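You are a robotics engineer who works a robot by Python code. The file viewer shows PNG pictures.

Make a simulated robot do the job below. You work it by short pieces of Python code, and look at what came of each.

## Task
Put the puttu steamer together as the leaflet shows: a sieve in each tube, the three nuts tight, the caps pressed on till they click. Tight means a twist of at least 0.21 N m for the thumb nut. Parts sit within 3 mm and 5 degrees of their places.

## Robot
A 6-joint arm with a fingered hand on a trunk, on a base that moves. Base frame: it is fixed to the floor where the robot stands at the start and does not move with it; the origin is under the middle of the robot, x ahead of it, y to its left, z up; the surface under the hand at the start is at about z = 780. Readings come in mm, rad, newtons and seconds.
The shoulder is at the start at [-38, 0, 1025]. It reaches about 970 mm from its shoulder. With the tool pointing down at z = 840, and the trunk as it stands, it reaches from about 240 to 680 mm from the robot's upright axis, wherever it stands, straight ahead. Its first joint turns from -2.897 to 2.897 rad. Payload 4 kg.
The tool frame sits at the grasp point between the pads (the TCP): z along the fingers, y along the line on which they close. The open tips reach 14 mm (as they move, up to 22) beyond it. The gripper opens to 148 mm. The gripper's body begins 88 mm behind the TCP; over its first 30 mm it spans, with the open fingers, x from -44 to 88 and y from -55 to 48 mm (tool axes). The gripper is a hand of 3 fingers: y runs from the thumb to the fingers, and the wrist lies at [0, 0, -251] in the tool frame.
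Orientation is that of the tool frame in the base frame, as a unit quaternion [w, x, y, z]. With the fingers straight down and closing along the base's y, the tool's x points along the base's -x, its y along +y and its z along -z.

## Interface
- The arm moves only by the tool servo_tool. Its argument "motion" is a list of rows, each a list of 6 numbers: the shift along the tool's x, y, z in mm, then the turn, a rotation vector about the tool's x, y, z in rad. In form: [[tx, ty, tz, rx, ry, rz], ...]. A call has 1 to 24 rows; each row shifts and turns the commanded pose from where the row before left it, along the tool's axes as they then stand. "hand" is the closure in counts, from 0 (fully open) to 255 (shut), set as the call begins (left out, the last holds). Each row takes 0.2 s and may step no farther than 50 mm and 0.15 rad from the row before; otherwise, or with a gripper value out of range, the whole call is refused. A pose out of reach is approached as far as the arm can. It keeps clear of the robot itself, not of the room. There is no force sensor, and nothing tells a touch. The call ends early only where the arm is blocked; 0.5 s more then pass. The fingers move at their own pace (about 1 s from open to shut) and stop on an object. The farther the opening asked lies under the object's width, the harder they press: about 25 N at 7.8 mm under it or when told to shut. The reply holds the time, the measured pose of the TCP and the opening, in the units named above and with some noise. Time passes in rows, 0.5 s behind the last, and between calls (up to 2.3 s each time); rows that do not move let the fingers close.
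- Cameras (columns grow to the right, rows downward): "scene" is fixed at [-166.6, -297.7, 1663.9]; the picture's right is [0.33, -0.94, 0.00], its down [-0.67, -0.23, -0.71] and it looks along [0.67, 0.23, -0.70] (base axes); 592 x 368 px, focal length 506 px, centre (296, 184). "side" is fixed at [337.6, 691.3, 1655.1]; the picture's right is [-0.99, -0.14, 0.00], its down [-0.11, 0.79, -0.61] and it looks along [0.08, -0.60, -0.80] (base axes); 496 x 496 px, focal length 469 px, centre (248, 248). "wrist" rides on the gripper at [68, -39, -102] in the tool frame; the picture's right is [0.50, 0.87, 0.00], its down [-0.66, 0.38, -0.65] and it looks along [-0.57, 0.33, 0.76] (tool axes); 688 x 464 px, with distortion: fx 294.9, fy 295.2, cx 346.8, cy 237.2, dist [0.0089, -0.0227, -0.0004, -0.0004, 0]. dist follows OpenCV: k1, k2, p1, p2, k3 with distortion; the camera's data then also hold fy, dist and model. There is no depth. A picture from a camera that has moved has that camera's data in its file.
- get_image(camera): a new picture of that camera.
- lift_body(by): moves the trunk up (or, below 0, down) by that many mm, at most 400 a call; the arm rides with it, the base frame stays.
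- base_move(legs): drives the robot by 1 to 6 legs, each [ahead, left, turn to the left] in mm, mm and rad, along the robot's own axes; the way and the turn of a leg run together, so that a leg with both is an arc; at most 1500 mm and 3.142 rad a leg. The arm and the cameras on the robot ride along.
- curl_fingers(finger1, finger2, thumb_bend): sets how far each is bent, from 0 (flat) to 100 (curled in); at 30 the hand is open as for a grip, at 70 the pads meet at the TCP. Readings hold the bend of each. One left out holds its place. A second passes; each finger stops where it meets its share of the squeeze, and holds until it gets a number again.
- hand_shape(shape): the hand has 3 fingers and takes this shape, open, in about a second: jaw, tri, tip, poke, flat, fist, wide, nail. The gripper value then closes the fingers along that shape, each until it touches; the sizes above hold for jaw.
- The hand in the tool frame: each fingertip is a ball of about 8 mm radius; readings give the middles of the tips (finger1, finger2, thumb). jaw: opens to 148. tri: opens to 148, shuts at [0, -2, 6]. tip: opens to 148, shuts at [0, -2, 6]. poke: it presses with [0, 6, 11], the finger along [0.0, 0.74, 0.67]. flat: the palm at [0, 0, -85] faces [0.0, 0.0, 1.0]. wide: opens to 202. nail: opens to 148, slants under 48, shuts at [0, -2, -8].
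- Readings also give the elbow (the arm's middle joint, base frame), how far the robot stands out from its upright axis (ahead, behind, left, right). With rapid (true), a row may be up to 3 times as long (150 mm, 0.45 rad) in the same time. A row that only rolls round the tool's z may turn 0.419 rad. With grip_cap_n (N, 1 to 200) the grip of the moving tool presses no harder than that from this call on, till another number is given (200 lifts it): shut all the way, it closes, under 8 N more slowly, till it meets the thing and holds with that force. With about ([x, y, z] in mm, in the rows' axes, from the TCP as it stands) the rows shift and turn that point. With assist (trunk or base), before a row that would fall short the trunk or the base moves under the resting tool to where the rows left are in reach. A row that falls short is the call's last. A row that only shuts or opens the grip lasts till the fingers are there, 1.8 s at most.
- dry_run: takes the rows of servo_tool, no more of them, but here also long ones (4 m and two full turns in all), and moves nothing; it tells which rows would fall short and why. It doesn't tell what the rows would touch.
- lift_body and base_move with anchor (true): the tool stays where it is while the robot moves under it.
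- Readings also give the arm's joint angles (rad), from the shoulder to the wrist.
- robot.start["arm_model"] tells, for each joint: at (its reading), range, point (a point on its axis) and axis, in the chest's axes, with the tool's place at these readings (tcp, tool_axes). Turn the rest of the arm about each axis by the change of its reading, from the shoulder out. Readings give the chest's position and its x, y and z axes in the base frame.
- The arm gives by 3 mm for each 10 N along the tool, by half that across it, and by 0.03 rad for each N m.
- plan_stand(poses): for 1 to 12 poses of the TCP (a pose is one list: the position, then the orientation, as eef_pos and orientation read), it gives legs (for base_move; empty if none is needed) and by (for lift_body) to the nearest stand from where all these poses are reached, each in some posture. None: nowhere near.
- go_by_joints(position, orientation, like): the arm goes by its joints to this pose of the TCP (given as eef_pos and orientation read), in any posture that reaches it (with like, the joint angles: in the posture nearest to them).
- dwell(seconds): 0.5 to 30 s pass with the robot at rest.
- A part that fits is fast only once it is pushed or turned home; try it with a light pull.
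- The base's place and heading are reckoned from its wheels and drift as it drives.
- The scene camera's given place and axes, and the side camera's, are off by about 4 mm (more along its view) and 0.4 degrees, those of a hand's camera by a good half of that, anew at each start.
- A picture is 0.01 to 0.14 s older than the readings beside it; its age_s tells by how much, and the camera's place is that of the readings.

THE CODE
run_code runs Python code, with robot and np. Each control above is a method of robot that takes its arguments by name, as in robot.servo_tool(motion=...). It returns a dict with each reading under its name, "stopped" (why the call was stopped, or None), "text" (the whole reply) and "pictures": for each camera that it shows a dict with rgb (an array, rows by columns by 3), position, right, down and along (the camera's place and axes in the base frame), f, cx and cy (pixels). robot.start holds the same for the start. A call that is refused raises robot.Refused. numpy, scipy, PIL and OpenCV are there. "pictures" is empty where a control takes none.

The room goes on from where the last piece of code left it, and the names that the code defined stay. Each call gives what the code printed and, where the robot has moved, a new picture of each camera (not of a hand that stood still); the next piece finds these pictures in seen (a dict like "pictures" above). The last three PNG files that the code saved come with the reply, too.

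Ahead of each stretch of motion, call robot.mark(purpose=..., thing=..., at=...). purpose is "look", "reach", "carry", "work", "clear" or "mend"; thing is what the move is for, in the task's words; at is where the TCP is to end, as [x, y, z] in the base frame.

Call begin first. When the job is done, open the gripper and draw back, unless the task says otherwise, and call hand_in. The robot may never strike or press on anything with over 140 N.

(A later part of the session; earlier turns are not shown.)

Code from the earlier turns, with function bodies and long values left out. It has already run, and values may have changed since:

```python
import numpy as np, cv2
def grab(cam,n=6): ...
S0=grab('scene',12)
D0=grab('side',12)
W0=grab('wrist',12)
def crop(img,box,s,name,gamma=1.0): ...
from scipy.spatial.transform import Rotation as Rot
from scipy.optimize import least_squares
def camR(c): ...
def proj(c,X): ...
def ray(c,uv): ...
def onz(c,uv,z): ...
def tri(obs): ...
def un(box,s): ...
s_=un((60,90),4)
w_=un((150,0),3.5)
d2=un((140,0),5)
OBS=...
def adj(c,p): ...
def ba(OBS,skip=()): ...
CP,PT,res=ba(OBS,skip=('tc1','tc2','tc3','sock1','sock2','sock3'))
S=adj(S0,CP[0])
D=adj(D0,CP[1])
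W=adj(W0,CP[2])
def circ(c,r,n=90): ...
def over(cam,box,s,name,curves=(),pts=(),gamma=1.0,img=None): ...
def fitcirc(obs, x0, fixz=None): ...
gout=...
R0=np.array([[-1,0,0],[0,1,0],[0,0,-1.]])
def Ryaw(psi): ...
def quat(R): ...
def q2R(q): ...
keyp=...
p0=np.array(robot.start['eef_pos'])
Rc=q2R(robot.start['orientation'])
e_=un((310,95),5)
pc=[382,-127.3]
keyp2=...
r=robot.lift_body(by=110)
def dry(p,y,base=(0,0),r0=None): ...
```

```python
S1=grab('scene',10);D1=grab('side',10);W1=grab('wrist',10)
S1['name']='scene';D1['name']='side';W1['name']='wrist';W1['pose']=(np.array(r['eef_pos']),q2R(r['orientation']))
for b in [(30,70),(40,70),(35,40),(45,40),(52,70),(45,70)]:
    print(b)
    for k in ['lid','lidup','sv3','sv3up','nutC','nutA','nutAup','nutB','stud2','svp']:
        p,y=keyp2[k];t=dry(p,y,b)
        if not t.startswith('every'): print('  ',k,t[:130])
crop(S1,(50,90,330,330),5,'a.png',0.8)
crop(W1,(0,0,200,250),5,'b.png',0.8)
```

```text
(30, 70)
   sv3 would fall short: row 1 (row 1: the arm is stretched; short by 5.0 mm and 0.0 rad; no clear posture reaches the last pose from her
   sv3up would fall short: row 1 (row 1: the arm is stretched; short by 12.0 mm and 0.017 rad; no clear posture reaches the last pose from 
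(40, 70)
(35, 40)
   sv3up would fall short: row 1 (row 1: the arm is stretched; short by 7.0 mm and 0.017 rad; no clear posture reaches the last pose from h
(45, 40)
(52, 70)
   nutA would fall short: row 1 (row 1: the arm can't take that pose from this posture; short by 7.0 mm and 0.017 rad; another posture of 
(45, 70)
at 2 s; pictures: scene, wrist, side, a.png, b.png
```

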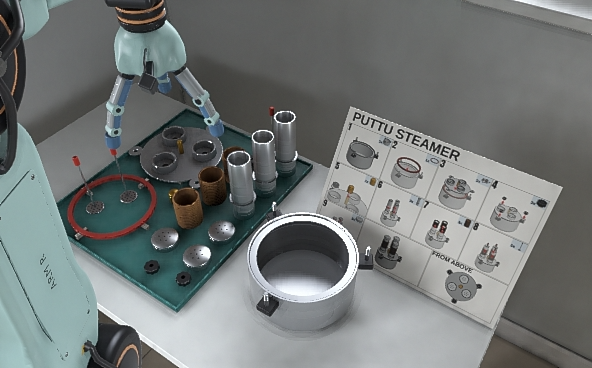

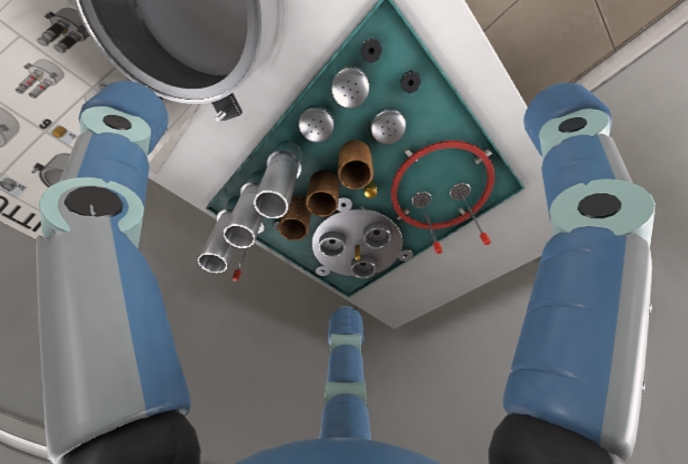

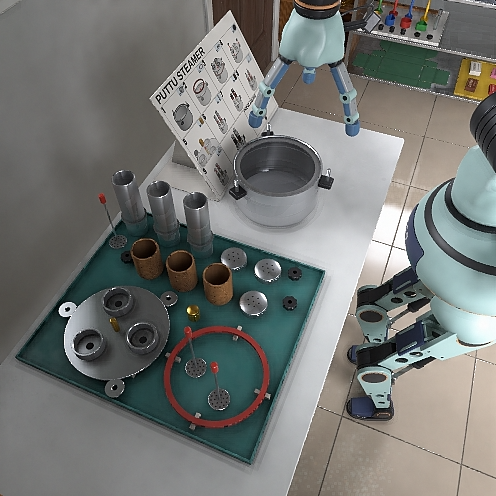

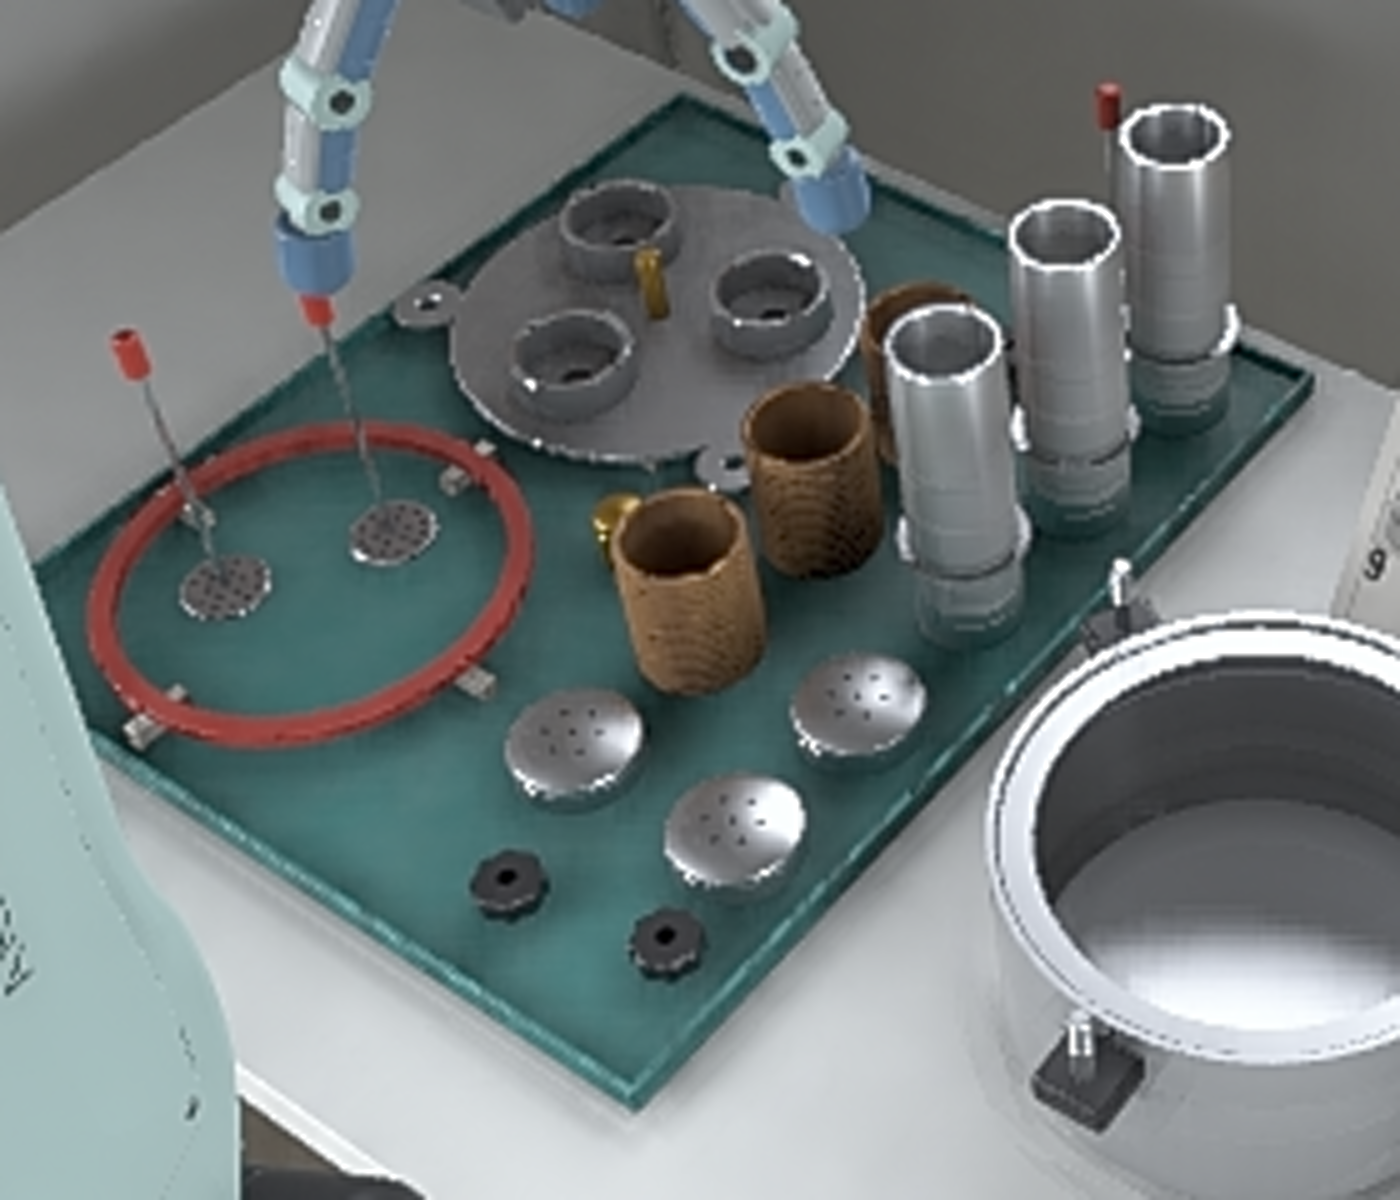

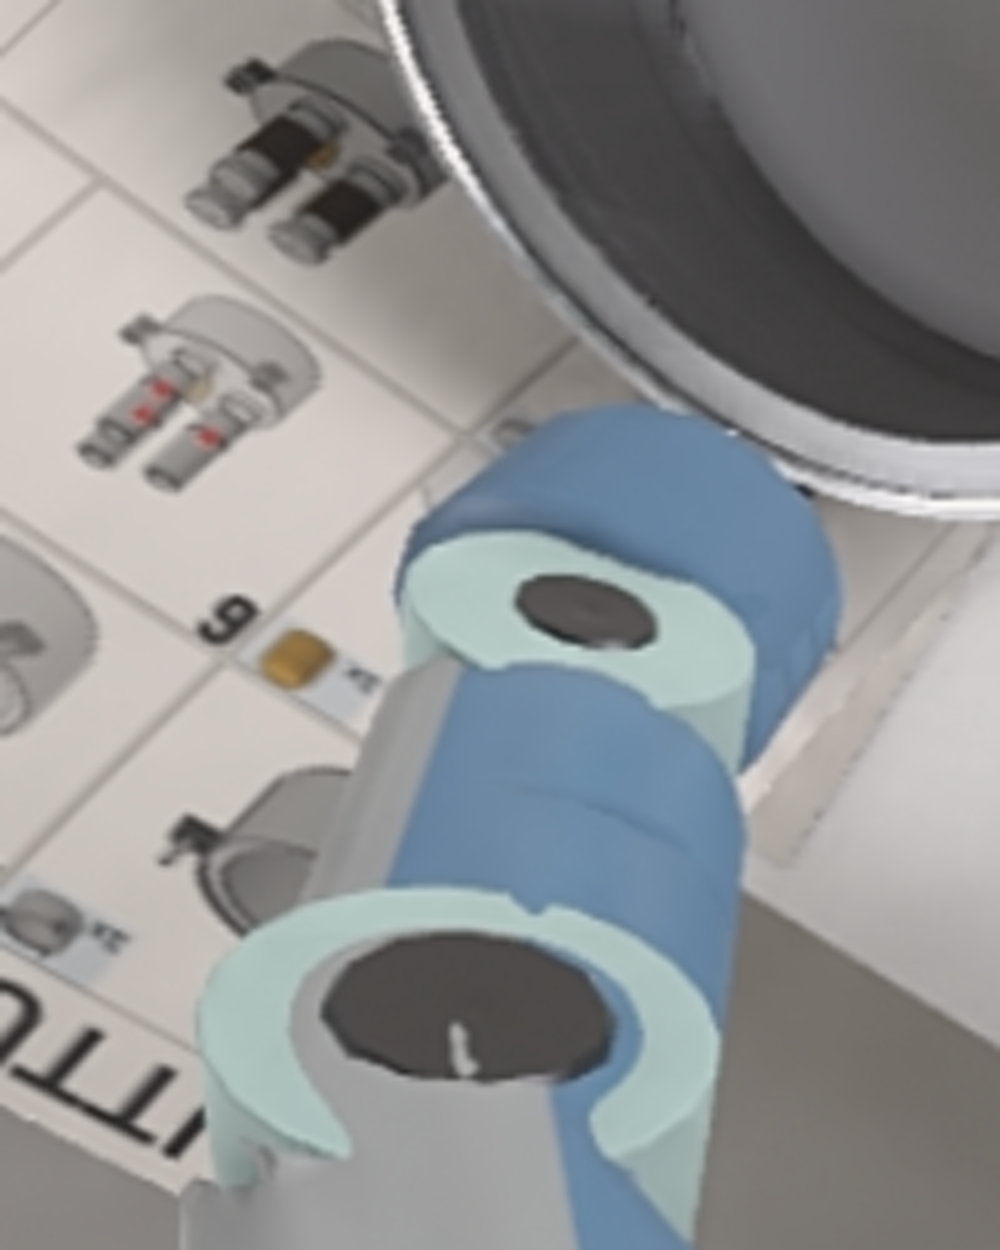

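```python
r=robot.base_move(legs=[[48,45,0]]);print(r['text'])
W2=grab('wrist',8);W2['name']='wrist';W2['pose']=(np.array(r['eef_pos']),q2R(r['orientation']))
print(W2['position'])
```

```text
time: 3.3
eef_pos: [385.1, 119.9, 1208.7]
orientation: [0.001, -0.001, 1.0, 0.0]
grip_width: 148.0
shape: jaw
bend: [30.0, 30.0, 30.0]
fingertips: [[71.0, 41.1, 5.5], [-70.5, 40.9, 6.4], [-0.3, -81.9, 5.5]]
joint angles: [-0.229, -0.162, 0.0, 1.876, -0.028, 1.307, -1.337]
elbow: [49.0, 40.1, 1510.6]
trunk travel left (down, up): [-285.0, 32.0]
robot x, y, heading: [46.1, 41.1, 0.002]
stands out: [421.0, 269.0, 353.0, 260.0]
chest position: [-2.9, 45.3, 1140.2]
chest axes: [[0.9927, 0.0019, -0.1206], [-0.002, 1.0, -0.0004], [0.1206, 0.0006, 0.9927]]
[ 318.9   80.5 1311.9]
at 3 s; pictures: scene, wrist, side
```

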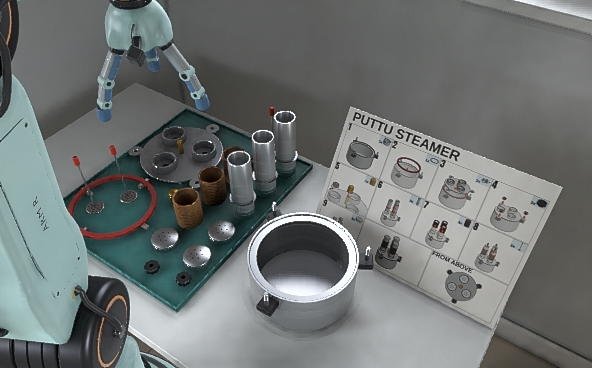

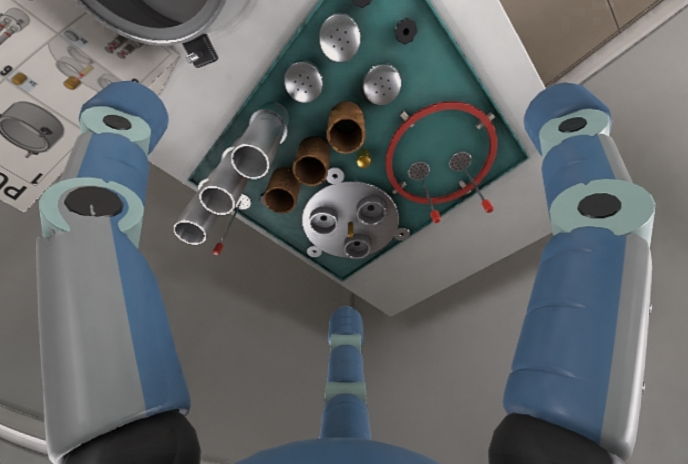

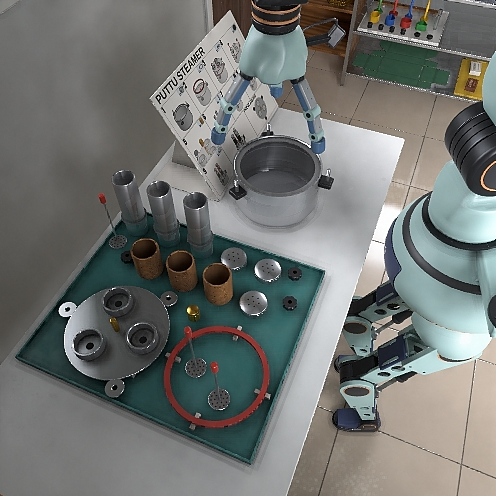

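```python
from scipy.spatial.transform import Slerp
CMD=[np.array(r['eef_pos'],float),q2R(r['orientation'])]
LAST=[r]
def meas(r=None):
    r=r or LAST[0];return np.array(r['eef_pos'],float),q2R(r['orientation'])
def yaw_of(R):
    M=R@R0.T;return np.degrees(np.arctan2(M[1,0]-M[0,1],M[0,0]+M[1,1]))
def path(way,vmax=45,amax=18,wmax=0.14,blend=40,vend=None):
    # way: list of (p,R); corners are rounded; returns list of poses, one per row
    Ps=[CMD[0]]+[np.array(w[0],float) for w in way];Rs=[CMD[1]]
    for w in way:
        R=w[1] if len(w)>1 and w[1] is not None else Rs[-1]
        Rs.append(Ryaw(R) if np.isscalar(R) else R)
    n=len(Ps);k=vmax/wmax
    L=[max(np.linalg.norm(Ps[i+1]-Ps[i]),k*Rot.from_matrix(Rs[i].T@Rs[i+1]).magnitude(),1e-3) for i in range(n-1)]
    Sx=np.r_[0,np.cumsum(L)];sl=Slerp(Sx,Rot.from_matrix(Rs));Ps=np.array(Ps)
    lin=lambda s:np.array([np.interp(s,Sx,Ps[:,j]) for j in range(3)])
    def pos(s):
        for i in range(1,n-1):
            b=min(blend,L[i-1]/2,L[i]/2)
            if abs(s-Sx[i])<b:
                t=(s-Sx[i]+b)/(2*b);return (1-t)**2*lin(Sx[i]-b)+2*t*(1-t)*Ps[i]+t*t*lin(Sx[i]+b)
        return lin(s)
    T=Sx[-1]
    for N in range(1,400):
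        st=np.array([min(vmax,amax*(i+.7),amax*(N-i-.3) if vend is None else vend+amax*(N-i-1)) for i in range(N)])
        if st.sum()>=T:break
    ss=np.minimum(np.cumsum(st)*T/st.sum(),T)
    return [(pos(s),sl(s).as_matrix()) for s in ss]
def rows_of(poses):
    p,R=CMD;rows=[]
    for q,Q in poses:
        rows.append([float(v) for v in np.r_[R.T@(q-p),Rot.from_matrix(R.T@Q).as_rotvec()]]);p,R=q,Q
    return rows
def run(poses,show=True,**kw):
    nch=int(np.ceil(len(poses)/24));sz=int(np.ceil(len(poses)/nch))
    for i in range(0,len(poses),sz):
        ch=poses[i:i+sz]
        r=robot.servo_tool(motion=rows_of(ch),**kw);LAST[0]=r
        CMD[0],CMD[1]=ch[-1][0].copy(),ch[-1][1].copy()
        if r['stopped']:
            print('STOPPED',r['stopped']);print(r['text']);break
    if show: rep()
    return r
def rep():
    r=LAST[0];p,R=meas()
    print('t',r['time'],'pos',p,'err',p-CMD[0],'rot err deg',np.degrees(Rot.from_matrix(R@CMD[1].T).as_rotvec()),'yaw %.1f'%yaw_of(R),'w',r['grip_width'],'tips',r['fingertips'],'j',r['joint angles'])
def go(way,vmax=45,amax=18,blend=40,vend=None,wmax=0.14,**kw):
    return run(path(way,vmax,amax,wmax,blend,vend),**kw)
def hold(n=1,**kw): return run([(CMD[0].copy(),CMD[1].copy())]*n,**kw)
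VIEWS=[]
def look(n=4):
    w=grab('wrist',n);w['name']='wrist';w['pose']=meas();w['cmd']=(CMD[0].copy(),CMD[1].copy());VIEWS.append(w);return w
GC=np.array([445,353.2])
def u(a): return np.array([np.cos(np.radians(a)),np.sin(np.radians(a))])
gp=GC+u(-150)*(93-4.2)
print(gp)
robot.mark(purpose='reach',thing='gasket',at=[float(gp[0]),float(gp[1]),815])
go([([*gp,1010],-60),([*gp,890],-60)],hand=175,blend=60)
W3=look();print(W3['position']-meas()[0],meas()[1]@[68,-39,-102],LAST[0]['text'])
```

```text
[368.1 308.8]
t 6.3 pos [370.1 309.7 890.1] err [2.  0.9 0.1] rot err deg [0.06 0.1  0.1 ] yaw -59.9 w 46.8 tips [[26.6, 15.7, 5.6], [-26.4, 14.7, 5.8], [0.4, -31.5, 7.0]] j [-0.658, 0.487, 0.0, 2.073, -0.152, 0.49, 0.264]
[-66.9  38.8 102.4] [-67.67  39.17 102.16] time: 6.3
eef_pos: [370.1, 309.7, 890.1]
orientation: [-0.001, 0.499, 0.866, 0.0]
grip_width: 46.8
shape: jaw
bend: [58.0, 58.0, 57.0]
fingertips: [[26.6, 15.7, 5.6], [-26.4, 14.7, 5.8], [0.4, -31.5, 7.0]]
joint angles: [-0.658, 0.487, 0.0, 2.073, -0.152, 0.49, 0.264]
elbow: [226.3, 174.4, 1428.8]
joints allow a turn about the tool's z of: [2.618, -3.316]
trunk travel left (down, up): [-285.0, 32.0]
robot x, y, heading: [46.2, 41.3, 0.002]
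stands out: [387.0, 270.0, 353.0, 260.0]
chest position: [-3.2, 45.0, 1140.2]
chest axes: [[0.9928, 0.002, -0.1202], [-0.002, 1.0, 0.0], [0.1202, 0.0002, 0.9928]]
at 6 s; pictures: scene, wrist, side
```

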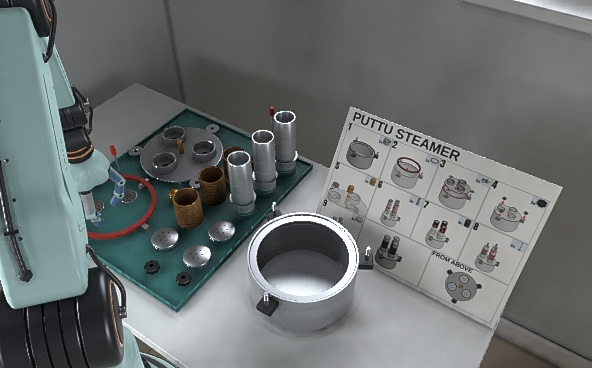

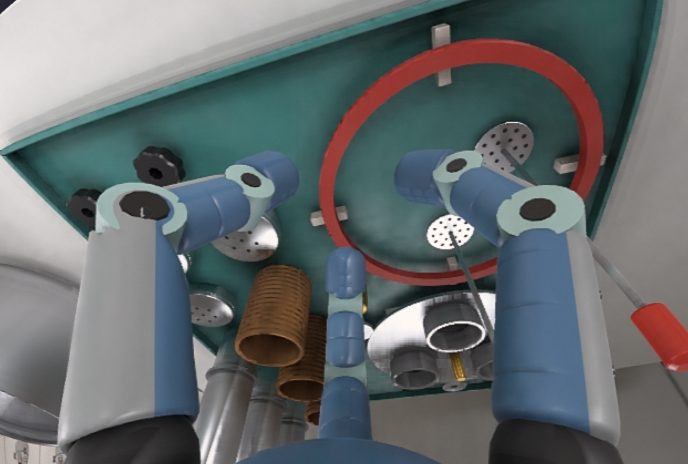

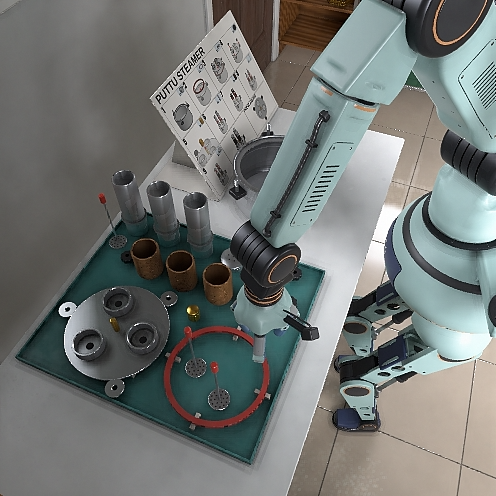

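```python
Wa=adj(W3,CP[2])
cur=[circ([*GC,808],99),circ([*GC,808],87),circ(PT['disc2'],20.5),circ(PT['disc1'],20.5),circ(PT['nutB'],15),circ(PT['sl1'],29)]
over(Wa,(300,0,660,300),4,'a.png',cur,[PT[k] for k in PT],0.8)
over(Wa,(0,120,380,464),3.6,'b.png',cur,[PT[k] for k in PT],0.8)
over(adj(W2,CP[2]),(150,0,550,290),3.6,'c.png',cur,[PT[k] for k in PT],0.8);
```

```text
at 6 s; pictures: a.png, b.png, c.png
```

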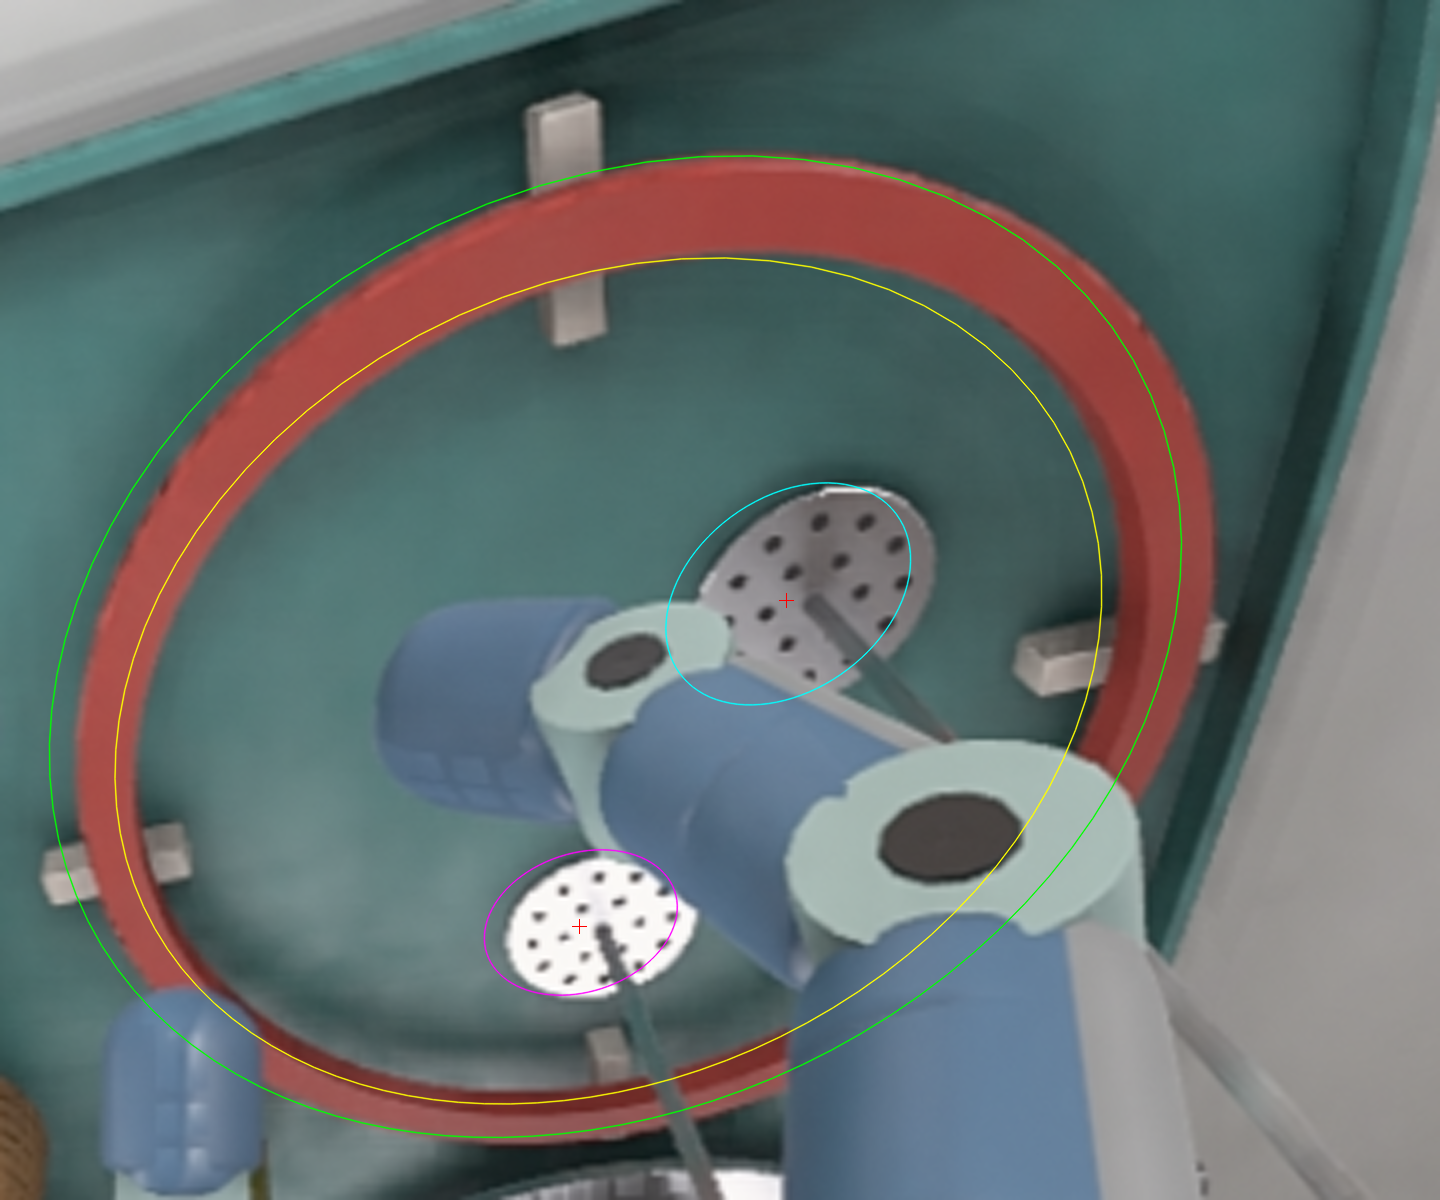

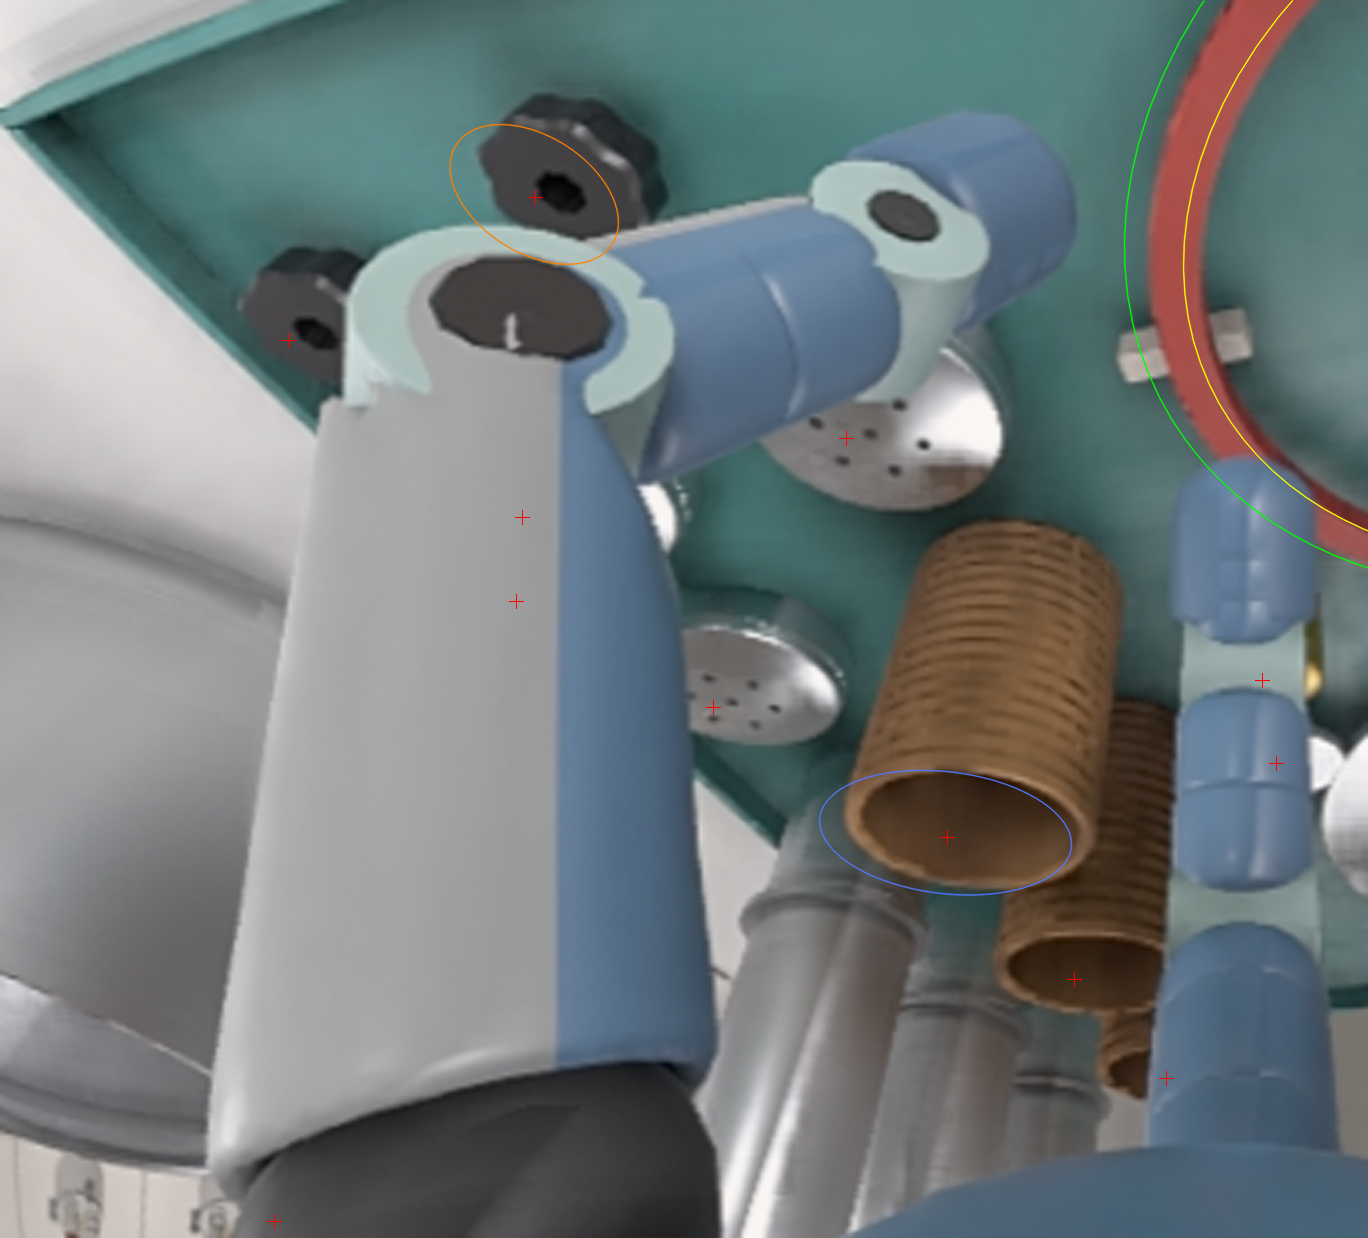

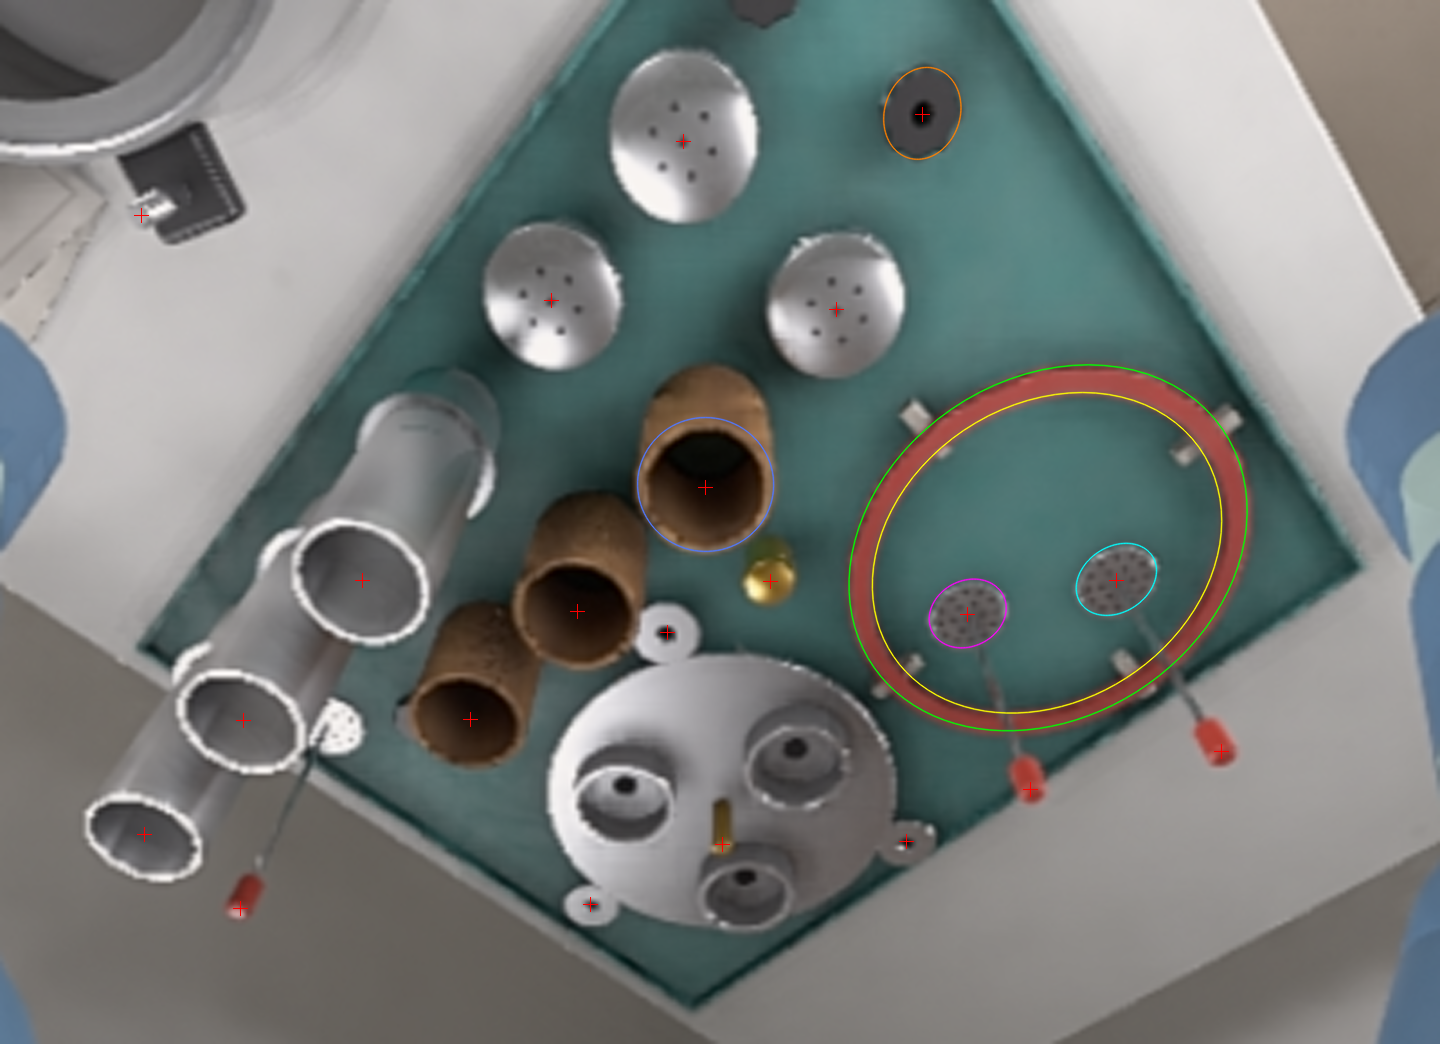

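```python
W0['pose']=(np.array(robot.start['eef_pos']),q2R(robot.start['orientation']))
for w in (W0,W1,W2,W3):
    p,R=w['pose'];print(R.T@(w['position']-p),(camR(w)@R).round(4).ravel()*100)
def blob(c,uv,rad=2.5,sign=-1):
    g=c['rgb'].mean(2).astype(np.float32);uv=np.array(uv,float)
    for it in range(4):
        k=8;n=int(2*rad*k)+1
        ys,xs=np.mgrid[:n,:n];xs=(xs-n//2)/k;ys=(ys-n//2)/k
        pa=cv2.remap(g,(xs+uv[0]).astype(np.float32),(ys+uv[1]).astype(np.float32),cv2.INTER_CUBIC)*sign
        rr=np.hypot(xs,ys);ring=(rr<=rad)&(rr>rad*.8)
        co=np.linalg.lstsq(np.c_[xs[ring],ys[ring],np.ones(ring.sum())],pa[ring],rcond=None)[0]
        w=pa-(co[0]*xs+co[1]*ys+co[2]);w=np.clip(w-0.3*w[rr<rad*.7].max(),0,None)*(rr<=rad)
        uv=uv+[(w*xs).sum()/w.sum(),(w*ys).sum()/w.sum()]
    return uv
a3=un((300,0),4);b3=un((0,120),3.6);c2=un((150,0),3.6)
def add(k,c,uv): OBS.setdefault(k,[]).append((c,np.array(uv,float)))
for k,p in dict(nutB=(922,114),cap1=(682,141),cap2=(551,301),cap3=(836,310),tube1=(361,581),tube2=(241,721),tube3=(144,835),sl1=(706,487),sl2=(577,611),sl3=(469,719),lug1=(667,633),lug2=(591,905),lug3=(907,842),disc1=(968,614),disc2=(1117,580),weight=(769,582),stud1=(143,213)).items(): add(k,W2,c2(*p))
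add('disc2',W3,a3(813,601));add('disc1',W3,a3(603,930))
for k,p in dict(nutB=(560,192),nutA=(315,332),cap3=(870,434),cap2=(732,702),sl1=(969,831)).items(): add(k,W3,b3(*p))
for k in ('cap1','cap2','cap3'):
    OBS[k]=[(c,blob(c,uv,1.8 if c['name']!='wrist' else 2.5)) for c,uv in OBS[k]]
for k in ('nutA','nutB'):
    print(k,[blob(c,uv,3.5 if c['name']!='wrist' else 7)-uv for c,uv in OBS[k]])
W0['pre']=W1['pre']=True
for k in ('tc1','tc2','tc3','sock1','sock2','sock3'): OBS.pop(k,None)
CAL={}
def cam(c,cal=None,extra=None):
    cal=cal or CAL;q=adj(c,cal[c['name']])
    if c.get('pre'):
        dx,dy,dh=cal['base'];Rz=Rot.from_euler('z',dh).as_matrix()
        q['position']=Rz@q['position']+[dx,dy,0]
        for a in('right','down','along'):q[a]=Rz@q[a]
    if extra is not None:q=adj(q,extra)
    return q
def ba2(verbose=True,vs=(.35,.0012)):
    keys=[k for k in OBS if len(OBS[k])>1]
    views=[]
    for k in keys:
        for c,uv in OBS[k]:
            if c['name']=='wrist' and not any(c is v for v in views):views.append(c)
    sig=np.r_[[4,4,6,.006,.006,.006]*2,[1.6,1.6,3,.003,.003,.003],[2.5,2.5,.004],([vs[0]]*3+[vs[1]]*3)*len(views)];n=len(sig)
    X0=np.array([PT[k] if k in PT else tri(OBS[k])[0] for k in keys])
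    grp={}
    for i,k in enumerate(keys):
        for c,uv in OBS[k]:
            g=grp.setdefault(id(c),[c,[],[]]);g[1].append(i);g[2].append(uv)
    def unpack(v):
        p=v[:n]*sig;return dict(scene=p[:6],side=p[6:12],wrist=p[12:18],base=p[18:21]),{id(c):p[21+6*i:27+6*i] for i,c in enumerate(views)},v[n:].reshape(-1,3)
    def f(v):
        cal,ex,X=unpack(v);r=[v[:n]]
        for i,(c,ii,uv) in grp.items(): r.append((proj(cam(c,cal,ex.get(i)),X[ii])-uv).ravel()/.3)
        for ks in SAMEZ:
            z=np.array([X[keys.index(k),2] for k in ks if k in keys])
            if len(z):r.append((z-z.mean())/.15)
        return np.concatenate(r)
    r=least_squares(f,np.r_[np.zeros(n),X0.ravel()],loss='soft_l1',f_scale=2)
    cal,ex,X=unpack(r.x);CAL.update(cal);PT.update(dict(zip(keys,X)))
    cov=np.linalg.inv(r.jac.T@r.jac);sd=np.sqrt(np.diag(cov))
    for c in views:c['ex']=ex[id(c)]
    if verbose:
        for k in ('scene','side','wrist'):print(k,cal[k][:3],np.degrees(cal[k][3:]))
        print('wrist sd',(sd[:n]*sig)[12:15],np.degrees((sd[:n]*sig)[15:18]))
        print('base',cal['base'][:2],np.degrees(cal['base'][2]),'rms px',np.std(r.fun[n:])*.3)
        for c in views:print('view',c['ex'][:3],np.degrees(c['ex'][3:]))
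        for i,k in enumerate(keys):print(k,X[i],sd[n+3*i:n+3*i+3],'maxres %.2f'%max(np.abs(proj(cam(c,cal,c.get('ex')),X[i])[0]-uv).max() for c,uv in OBS[k]))
SAMEZ=[['nutA','nutB'],['cap1','cap2','cap3'],['tube1','tube2','tube3'],['sl1','sl2','sl3'],['lug1','lug2','lug3'],['stud1','stud2','stud3'],['knob1','knob2','knob3'],['disc1','disc2']]
ba2()
```

```text
[  68.58  -38.66 -101.4 ] [ 49.81  86.71   0.08 -65.54  37.71 -65.44 -56.77  32.55  75.62]
[  66.67  -38.97 -103.83] [ 49.97  86.62  -0.12 -65.57  37.73 -65.4  -56.61  32.76  75.65]
[  66.07  -39.27 -103.33] [ 50.08  86.56  -0.11 -65.48  37.8  -65.45 -56.61  32.85  75.61]
[  67.29  -38.52 -102.25] [ 50.08  86.56  -0.01 -65.45  37.86 -65.44 -56.64  32.78  75.61]
nutA [array([-0.24,  0.04]), array([ 0.02, -0.12]), array([0.04, 0.11]), array([-1.33, -0.6 ])]
nutB [array([-0.26, -0.18]), array([ 0.11, -0.26]), array([ 0.01, -0.19]), array([-0.1 , -0.15]), array([-1.9 , -1.83])]
scene [4.23 3.14 0.2 ] [0.1  0.3  0.42]
side [-3.82  0.74  2.04] [ 0.11 -0.04  0.09]
wrist [-0.29  1.4   1.52] [-0.15  0.   -0.1 ]
wrist sd [0.94 1.44 1.87] [0.1  0.11 0.12]
base [-0.2   0.23] -0.038447603814948966 rms px 0.1965511082269867
view [ 0.01 -0.01  0.01] [-0.03  0.02  0.03]
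view [-0.08 -0.02  0.01] [ 0.   -0.02 -0.07]
view [0.06 0.09 0.  ] [ 0.   -0.    0.02]
nutA [321.65 105.48 808.32] [1.08 0.96 2.17] maxres 0.15
nutB [326.39 181.38 808.4 ] [1.02 0.92 2.17] maxres 0.36
cap1 [381.55 104.97 811.26] [1.04 0.89 2.22] maxres 0.23
cap2 [460.52  83.97 811.27] [1.02 0.88 2.22] maxres 0.30
cap3 [401.46 192.28 811.27] [0.95 0.87 2.22] maxres 0.13
tube1 [537.11  62.98 959.66] [1.06 0.84 2.19] maxres 0.19
tube2 [619.43  41.16 959.66] [1.16 0.92 2.19] maxres 0.29
tube3 [700.54  19.24 959.68] [1.29 1.01 2.19] maxres 0.17
sl1 [478.31 171.63 865.92] [0.93 0.83 2.21] maxres 0.24
sl2 [559.13 149.49 865.96] [1.01 0.89 2.22] maxres 0.22
sl3 [640.42 128.6  865.97] [1.1  0.95 2.22] maxres 0.19
lug1 [578.93 205.88 804.74] [1.1  0.93 2.45] maxres 1.00
lug2 [781.86 259.38 804.76] [1.35 1.18 2.46] maxres 0.40
lug3 [632.6  406.86 804.75] [1.14 1.12 2.46] maxres 0.14
stud1 [470.59 -39.63 925.49] [1.19 0.92 2.21] maxres 0.73
stud2 [269.95 -99.73 925.46] [1.49 1.23 2.22] maxres 0.46
stud3 [ 422.   -242.11  925.5 ] [1.72 1.35 2.22] maxres 0.41
knob1 [493.2  342.32 949.12] [0.98 0.96 2.22] maxres 0.57
knob2 [437.99 397.89 949.1 ] [1.01 1.06 2.22] maxres 0.03
knob3 [736.82  65.86 949.09] [1.34 1.07 2.22] maxres 0.08
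disc1 [492.98 343.59 794.86] [1.   0.91 2.35] maxres 0.43
disc2 [437.43 398.12 794.84] [1.01 0.97 2.35] maxres 0.29
weight [520.56 233.39 818.21] [1.02 0.91 2.4 ] maxres 0.22
vent [664.13 290.5  843.81] [1.19 1.06 2.47] maxres 0.12
at 6 s; pictures: none, as the robot has not moved
```

```python
def C(c): return cam(c,None,c.get('ex'))
def sphere_outline(c,X,r):
    d=X-c['position'];L=np.linalg.norm(d);d=d/L;a=np.cross(d,[0.3,0.2,1]);a/=np.linalg.norm(a);b=np.cross(d,a)
    t=np.linspace(0,2*np.pi,40);rr=r*np.sqrt(1-(r/L)**2)
    return X-d*r*r/L+rr*(np.outer(np.cos(t),a)+np.outer(np.sin(t),b))
def tipsW(w,tips):
    p,R=w['pose'];return [p+R@np.array(t) for t in tips]
w=C(W3)
gout3=[a3(*p) for p in [(77,760),(160,490),(360,290),(760,152),(1000,205),(1145,325),(1215,560),(1190,700),(700,1128),(500,1144),(330,1118),(100,890)]]
gin3=[a3(*p) for p in [(135,760),(230,490),(420,340),(760,250),(950,292),(1090,400),(1147,570),(1130,720),(500,1113),(330,1085),(700,1098)]]
go_,sd=fitcirc([(w,gout3)],[449,354,805,99],805.5);gi_,sd2=fitcirc([(w,gin3)],[449,354,805,87],805.5);print(go_,sd,gi_,sd2)
for z in (803,805,807,809):
    print(z,fitcirc([(w,gout3)],[449,354,805,99],z),fitcirc([(C(D0),gout[0][1]),(C(W0),gout[1][1]),(C(S0),gout[2][1])],[449,354,805,99],z))
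over(w,(200,0,660,320),3.2,'a.png',[circ(go_[:3],go_[3]),circ(gi_[:3],gi_[3]),circ(gi_[:3]-[0,0,6],gi_[3])]+[sphere_outline(w,X,8) for X in tipsW(W3,LAST[0]['fingertips'])],gamma=0.8)
w=C(W0)
over(w,(60,60,630,360),2.5,'b.png',[sphere_outline(w,X,8) for X in tipsW(W0,robot.start['fingertips'])],gamma=0.8)
w=C(S0)
over(w,(100,130,250,230),8,'c.png',[sphere_outline(w,X,8) for X in tipsW(W0,robot.start['fingertips'])],gamma=0.8);
```

```text
[452.56 354.7  805.5  101.43] 1.0028874341738443 [452.35 354.29 805.5   91.14] 1.117602939746957
803 (array([454.54, 354.8 , 803.  , 102.79]), np.float64(1.0163131091884876)) (array([451.57, 356.57, 803.  , 100.75]), np.float64(2.6671693781805477))
805 (array([452.96, 354.72, 805.  , 101.7 ]), np.float64(1.0055725691767612)) (array([450.72, 355.84, 805.  , 100.44]), np.float64(2.0622496022573937))
807 (array([451.38, 354.64, 807.  , 100.62]), np.float64(0.9948320291651312)) (array([449.87, 355.12, 807.  , 100.14]), np.float64(1.6859679913588672))
809 (array([449.79, 354.56, 809.  ,  99.53]), np.float64(0.9840914891533562)) (array([449.02, 354.39, 809.  ,  99.84]), np.float64(1.6987895243607405))
at 6 s; pictures: a.png, b.png, c.png
```

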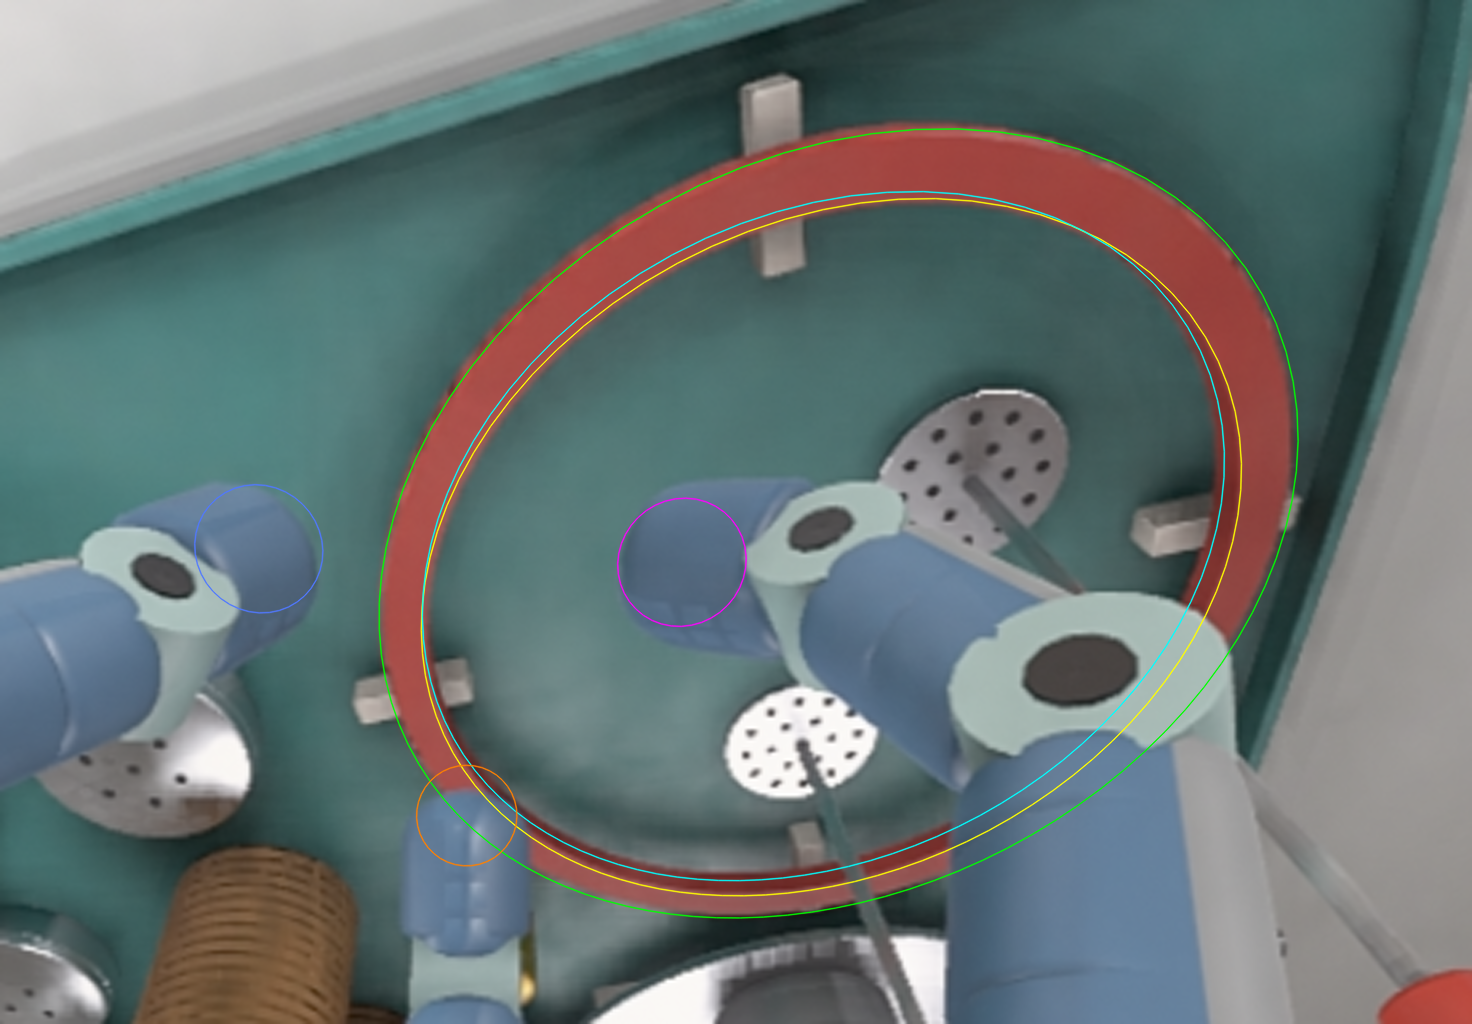

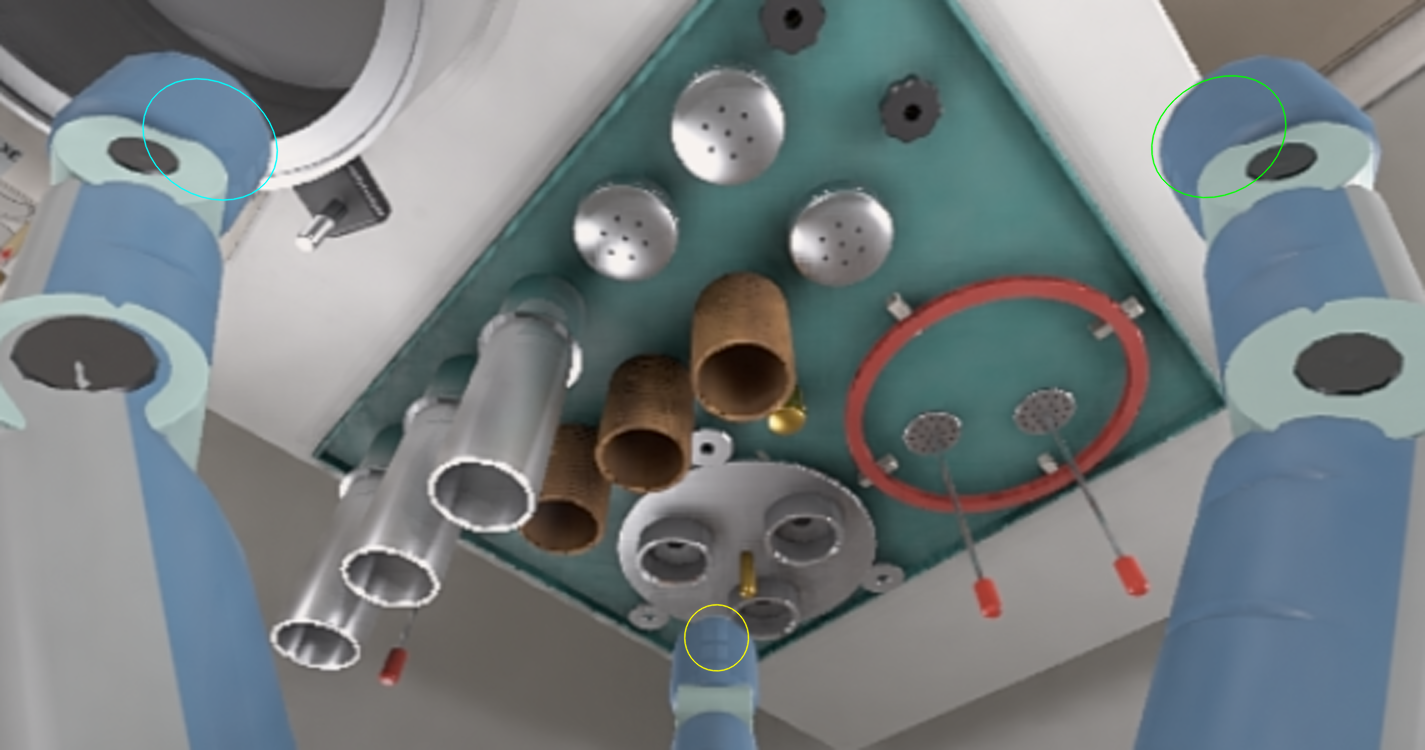

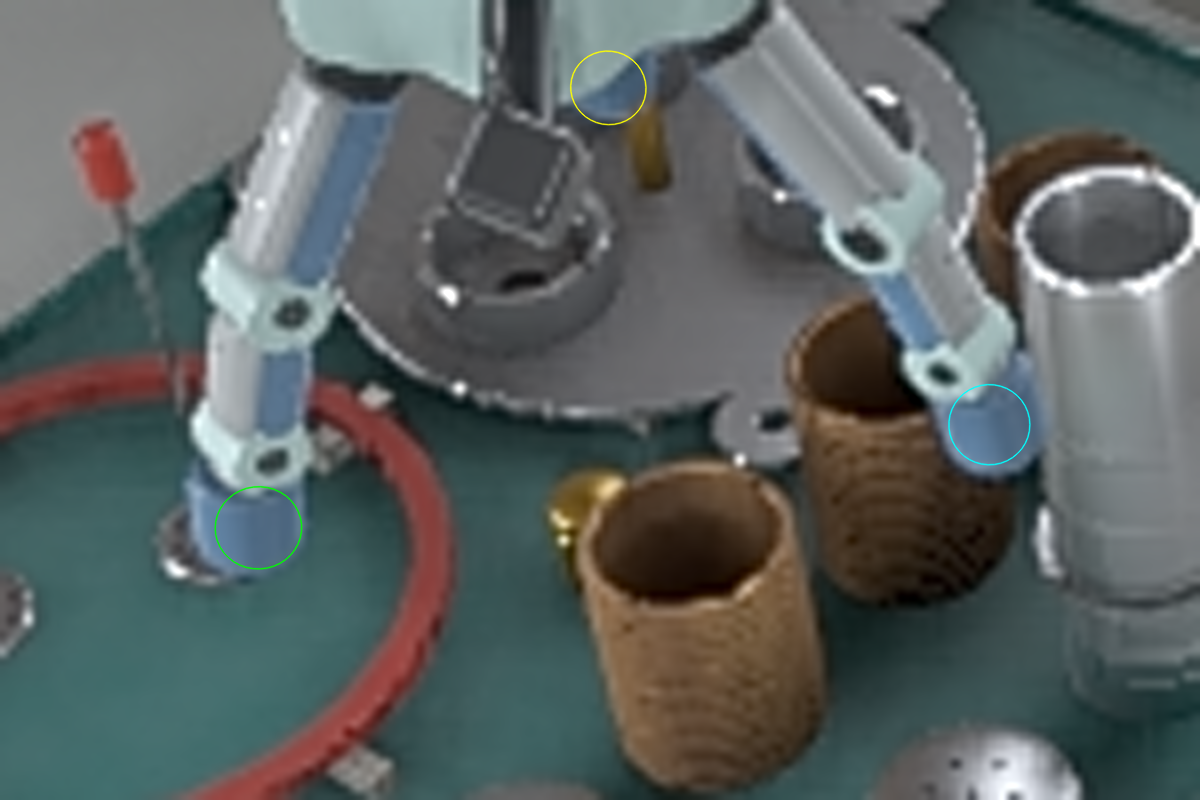

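```python
# rebase my copy of the commanded pose on the readings
CMD[0]=CMD[0]+np.array([2.0,0.6,0.2])
GC=np.array([449.7,354.5]);gp=GC+u(-150)*89
go([([*gp,850],-60),([*gp,812],-60)],vmax=30,amax=12)
hold(1,hand=255,grip_cap_n=20)
W4=look();print(LAST[0]['bend'])
```

```text
t 7.8 pos [370.2 310.4 812.1] err [-2.42  0.4   0.1 ] rot err deg [ 0.1  -0.06  0.1 ] yaw -59.9 w 46.7 tips [[26.6, 15.7, 5.6], [-26.4, 14.7, 5.8], [0.4, -31.5, 7.0]] j [-0.644, 0.675, 0.0, 2.047, -0.216, 0.33, 0.321]
t 9.5 pos [370.5 310.7 812.6] err [-2.12  0.7   0.6 ] rot err deg [0.16 0.04 0.1 ] yaw -59.9 w 10.4 tips [[11.4, 6.9, 6.2], [-11.1, 7.1, 6.9], [0.5, -17.0, 6.4]] j [-0.644, 0.674, 0.0, 2.047, -0.216, 0.332, 0.321]
[67.0, 67.0, 66.0]
at 9 s; pictures: scene, wrist, side
```

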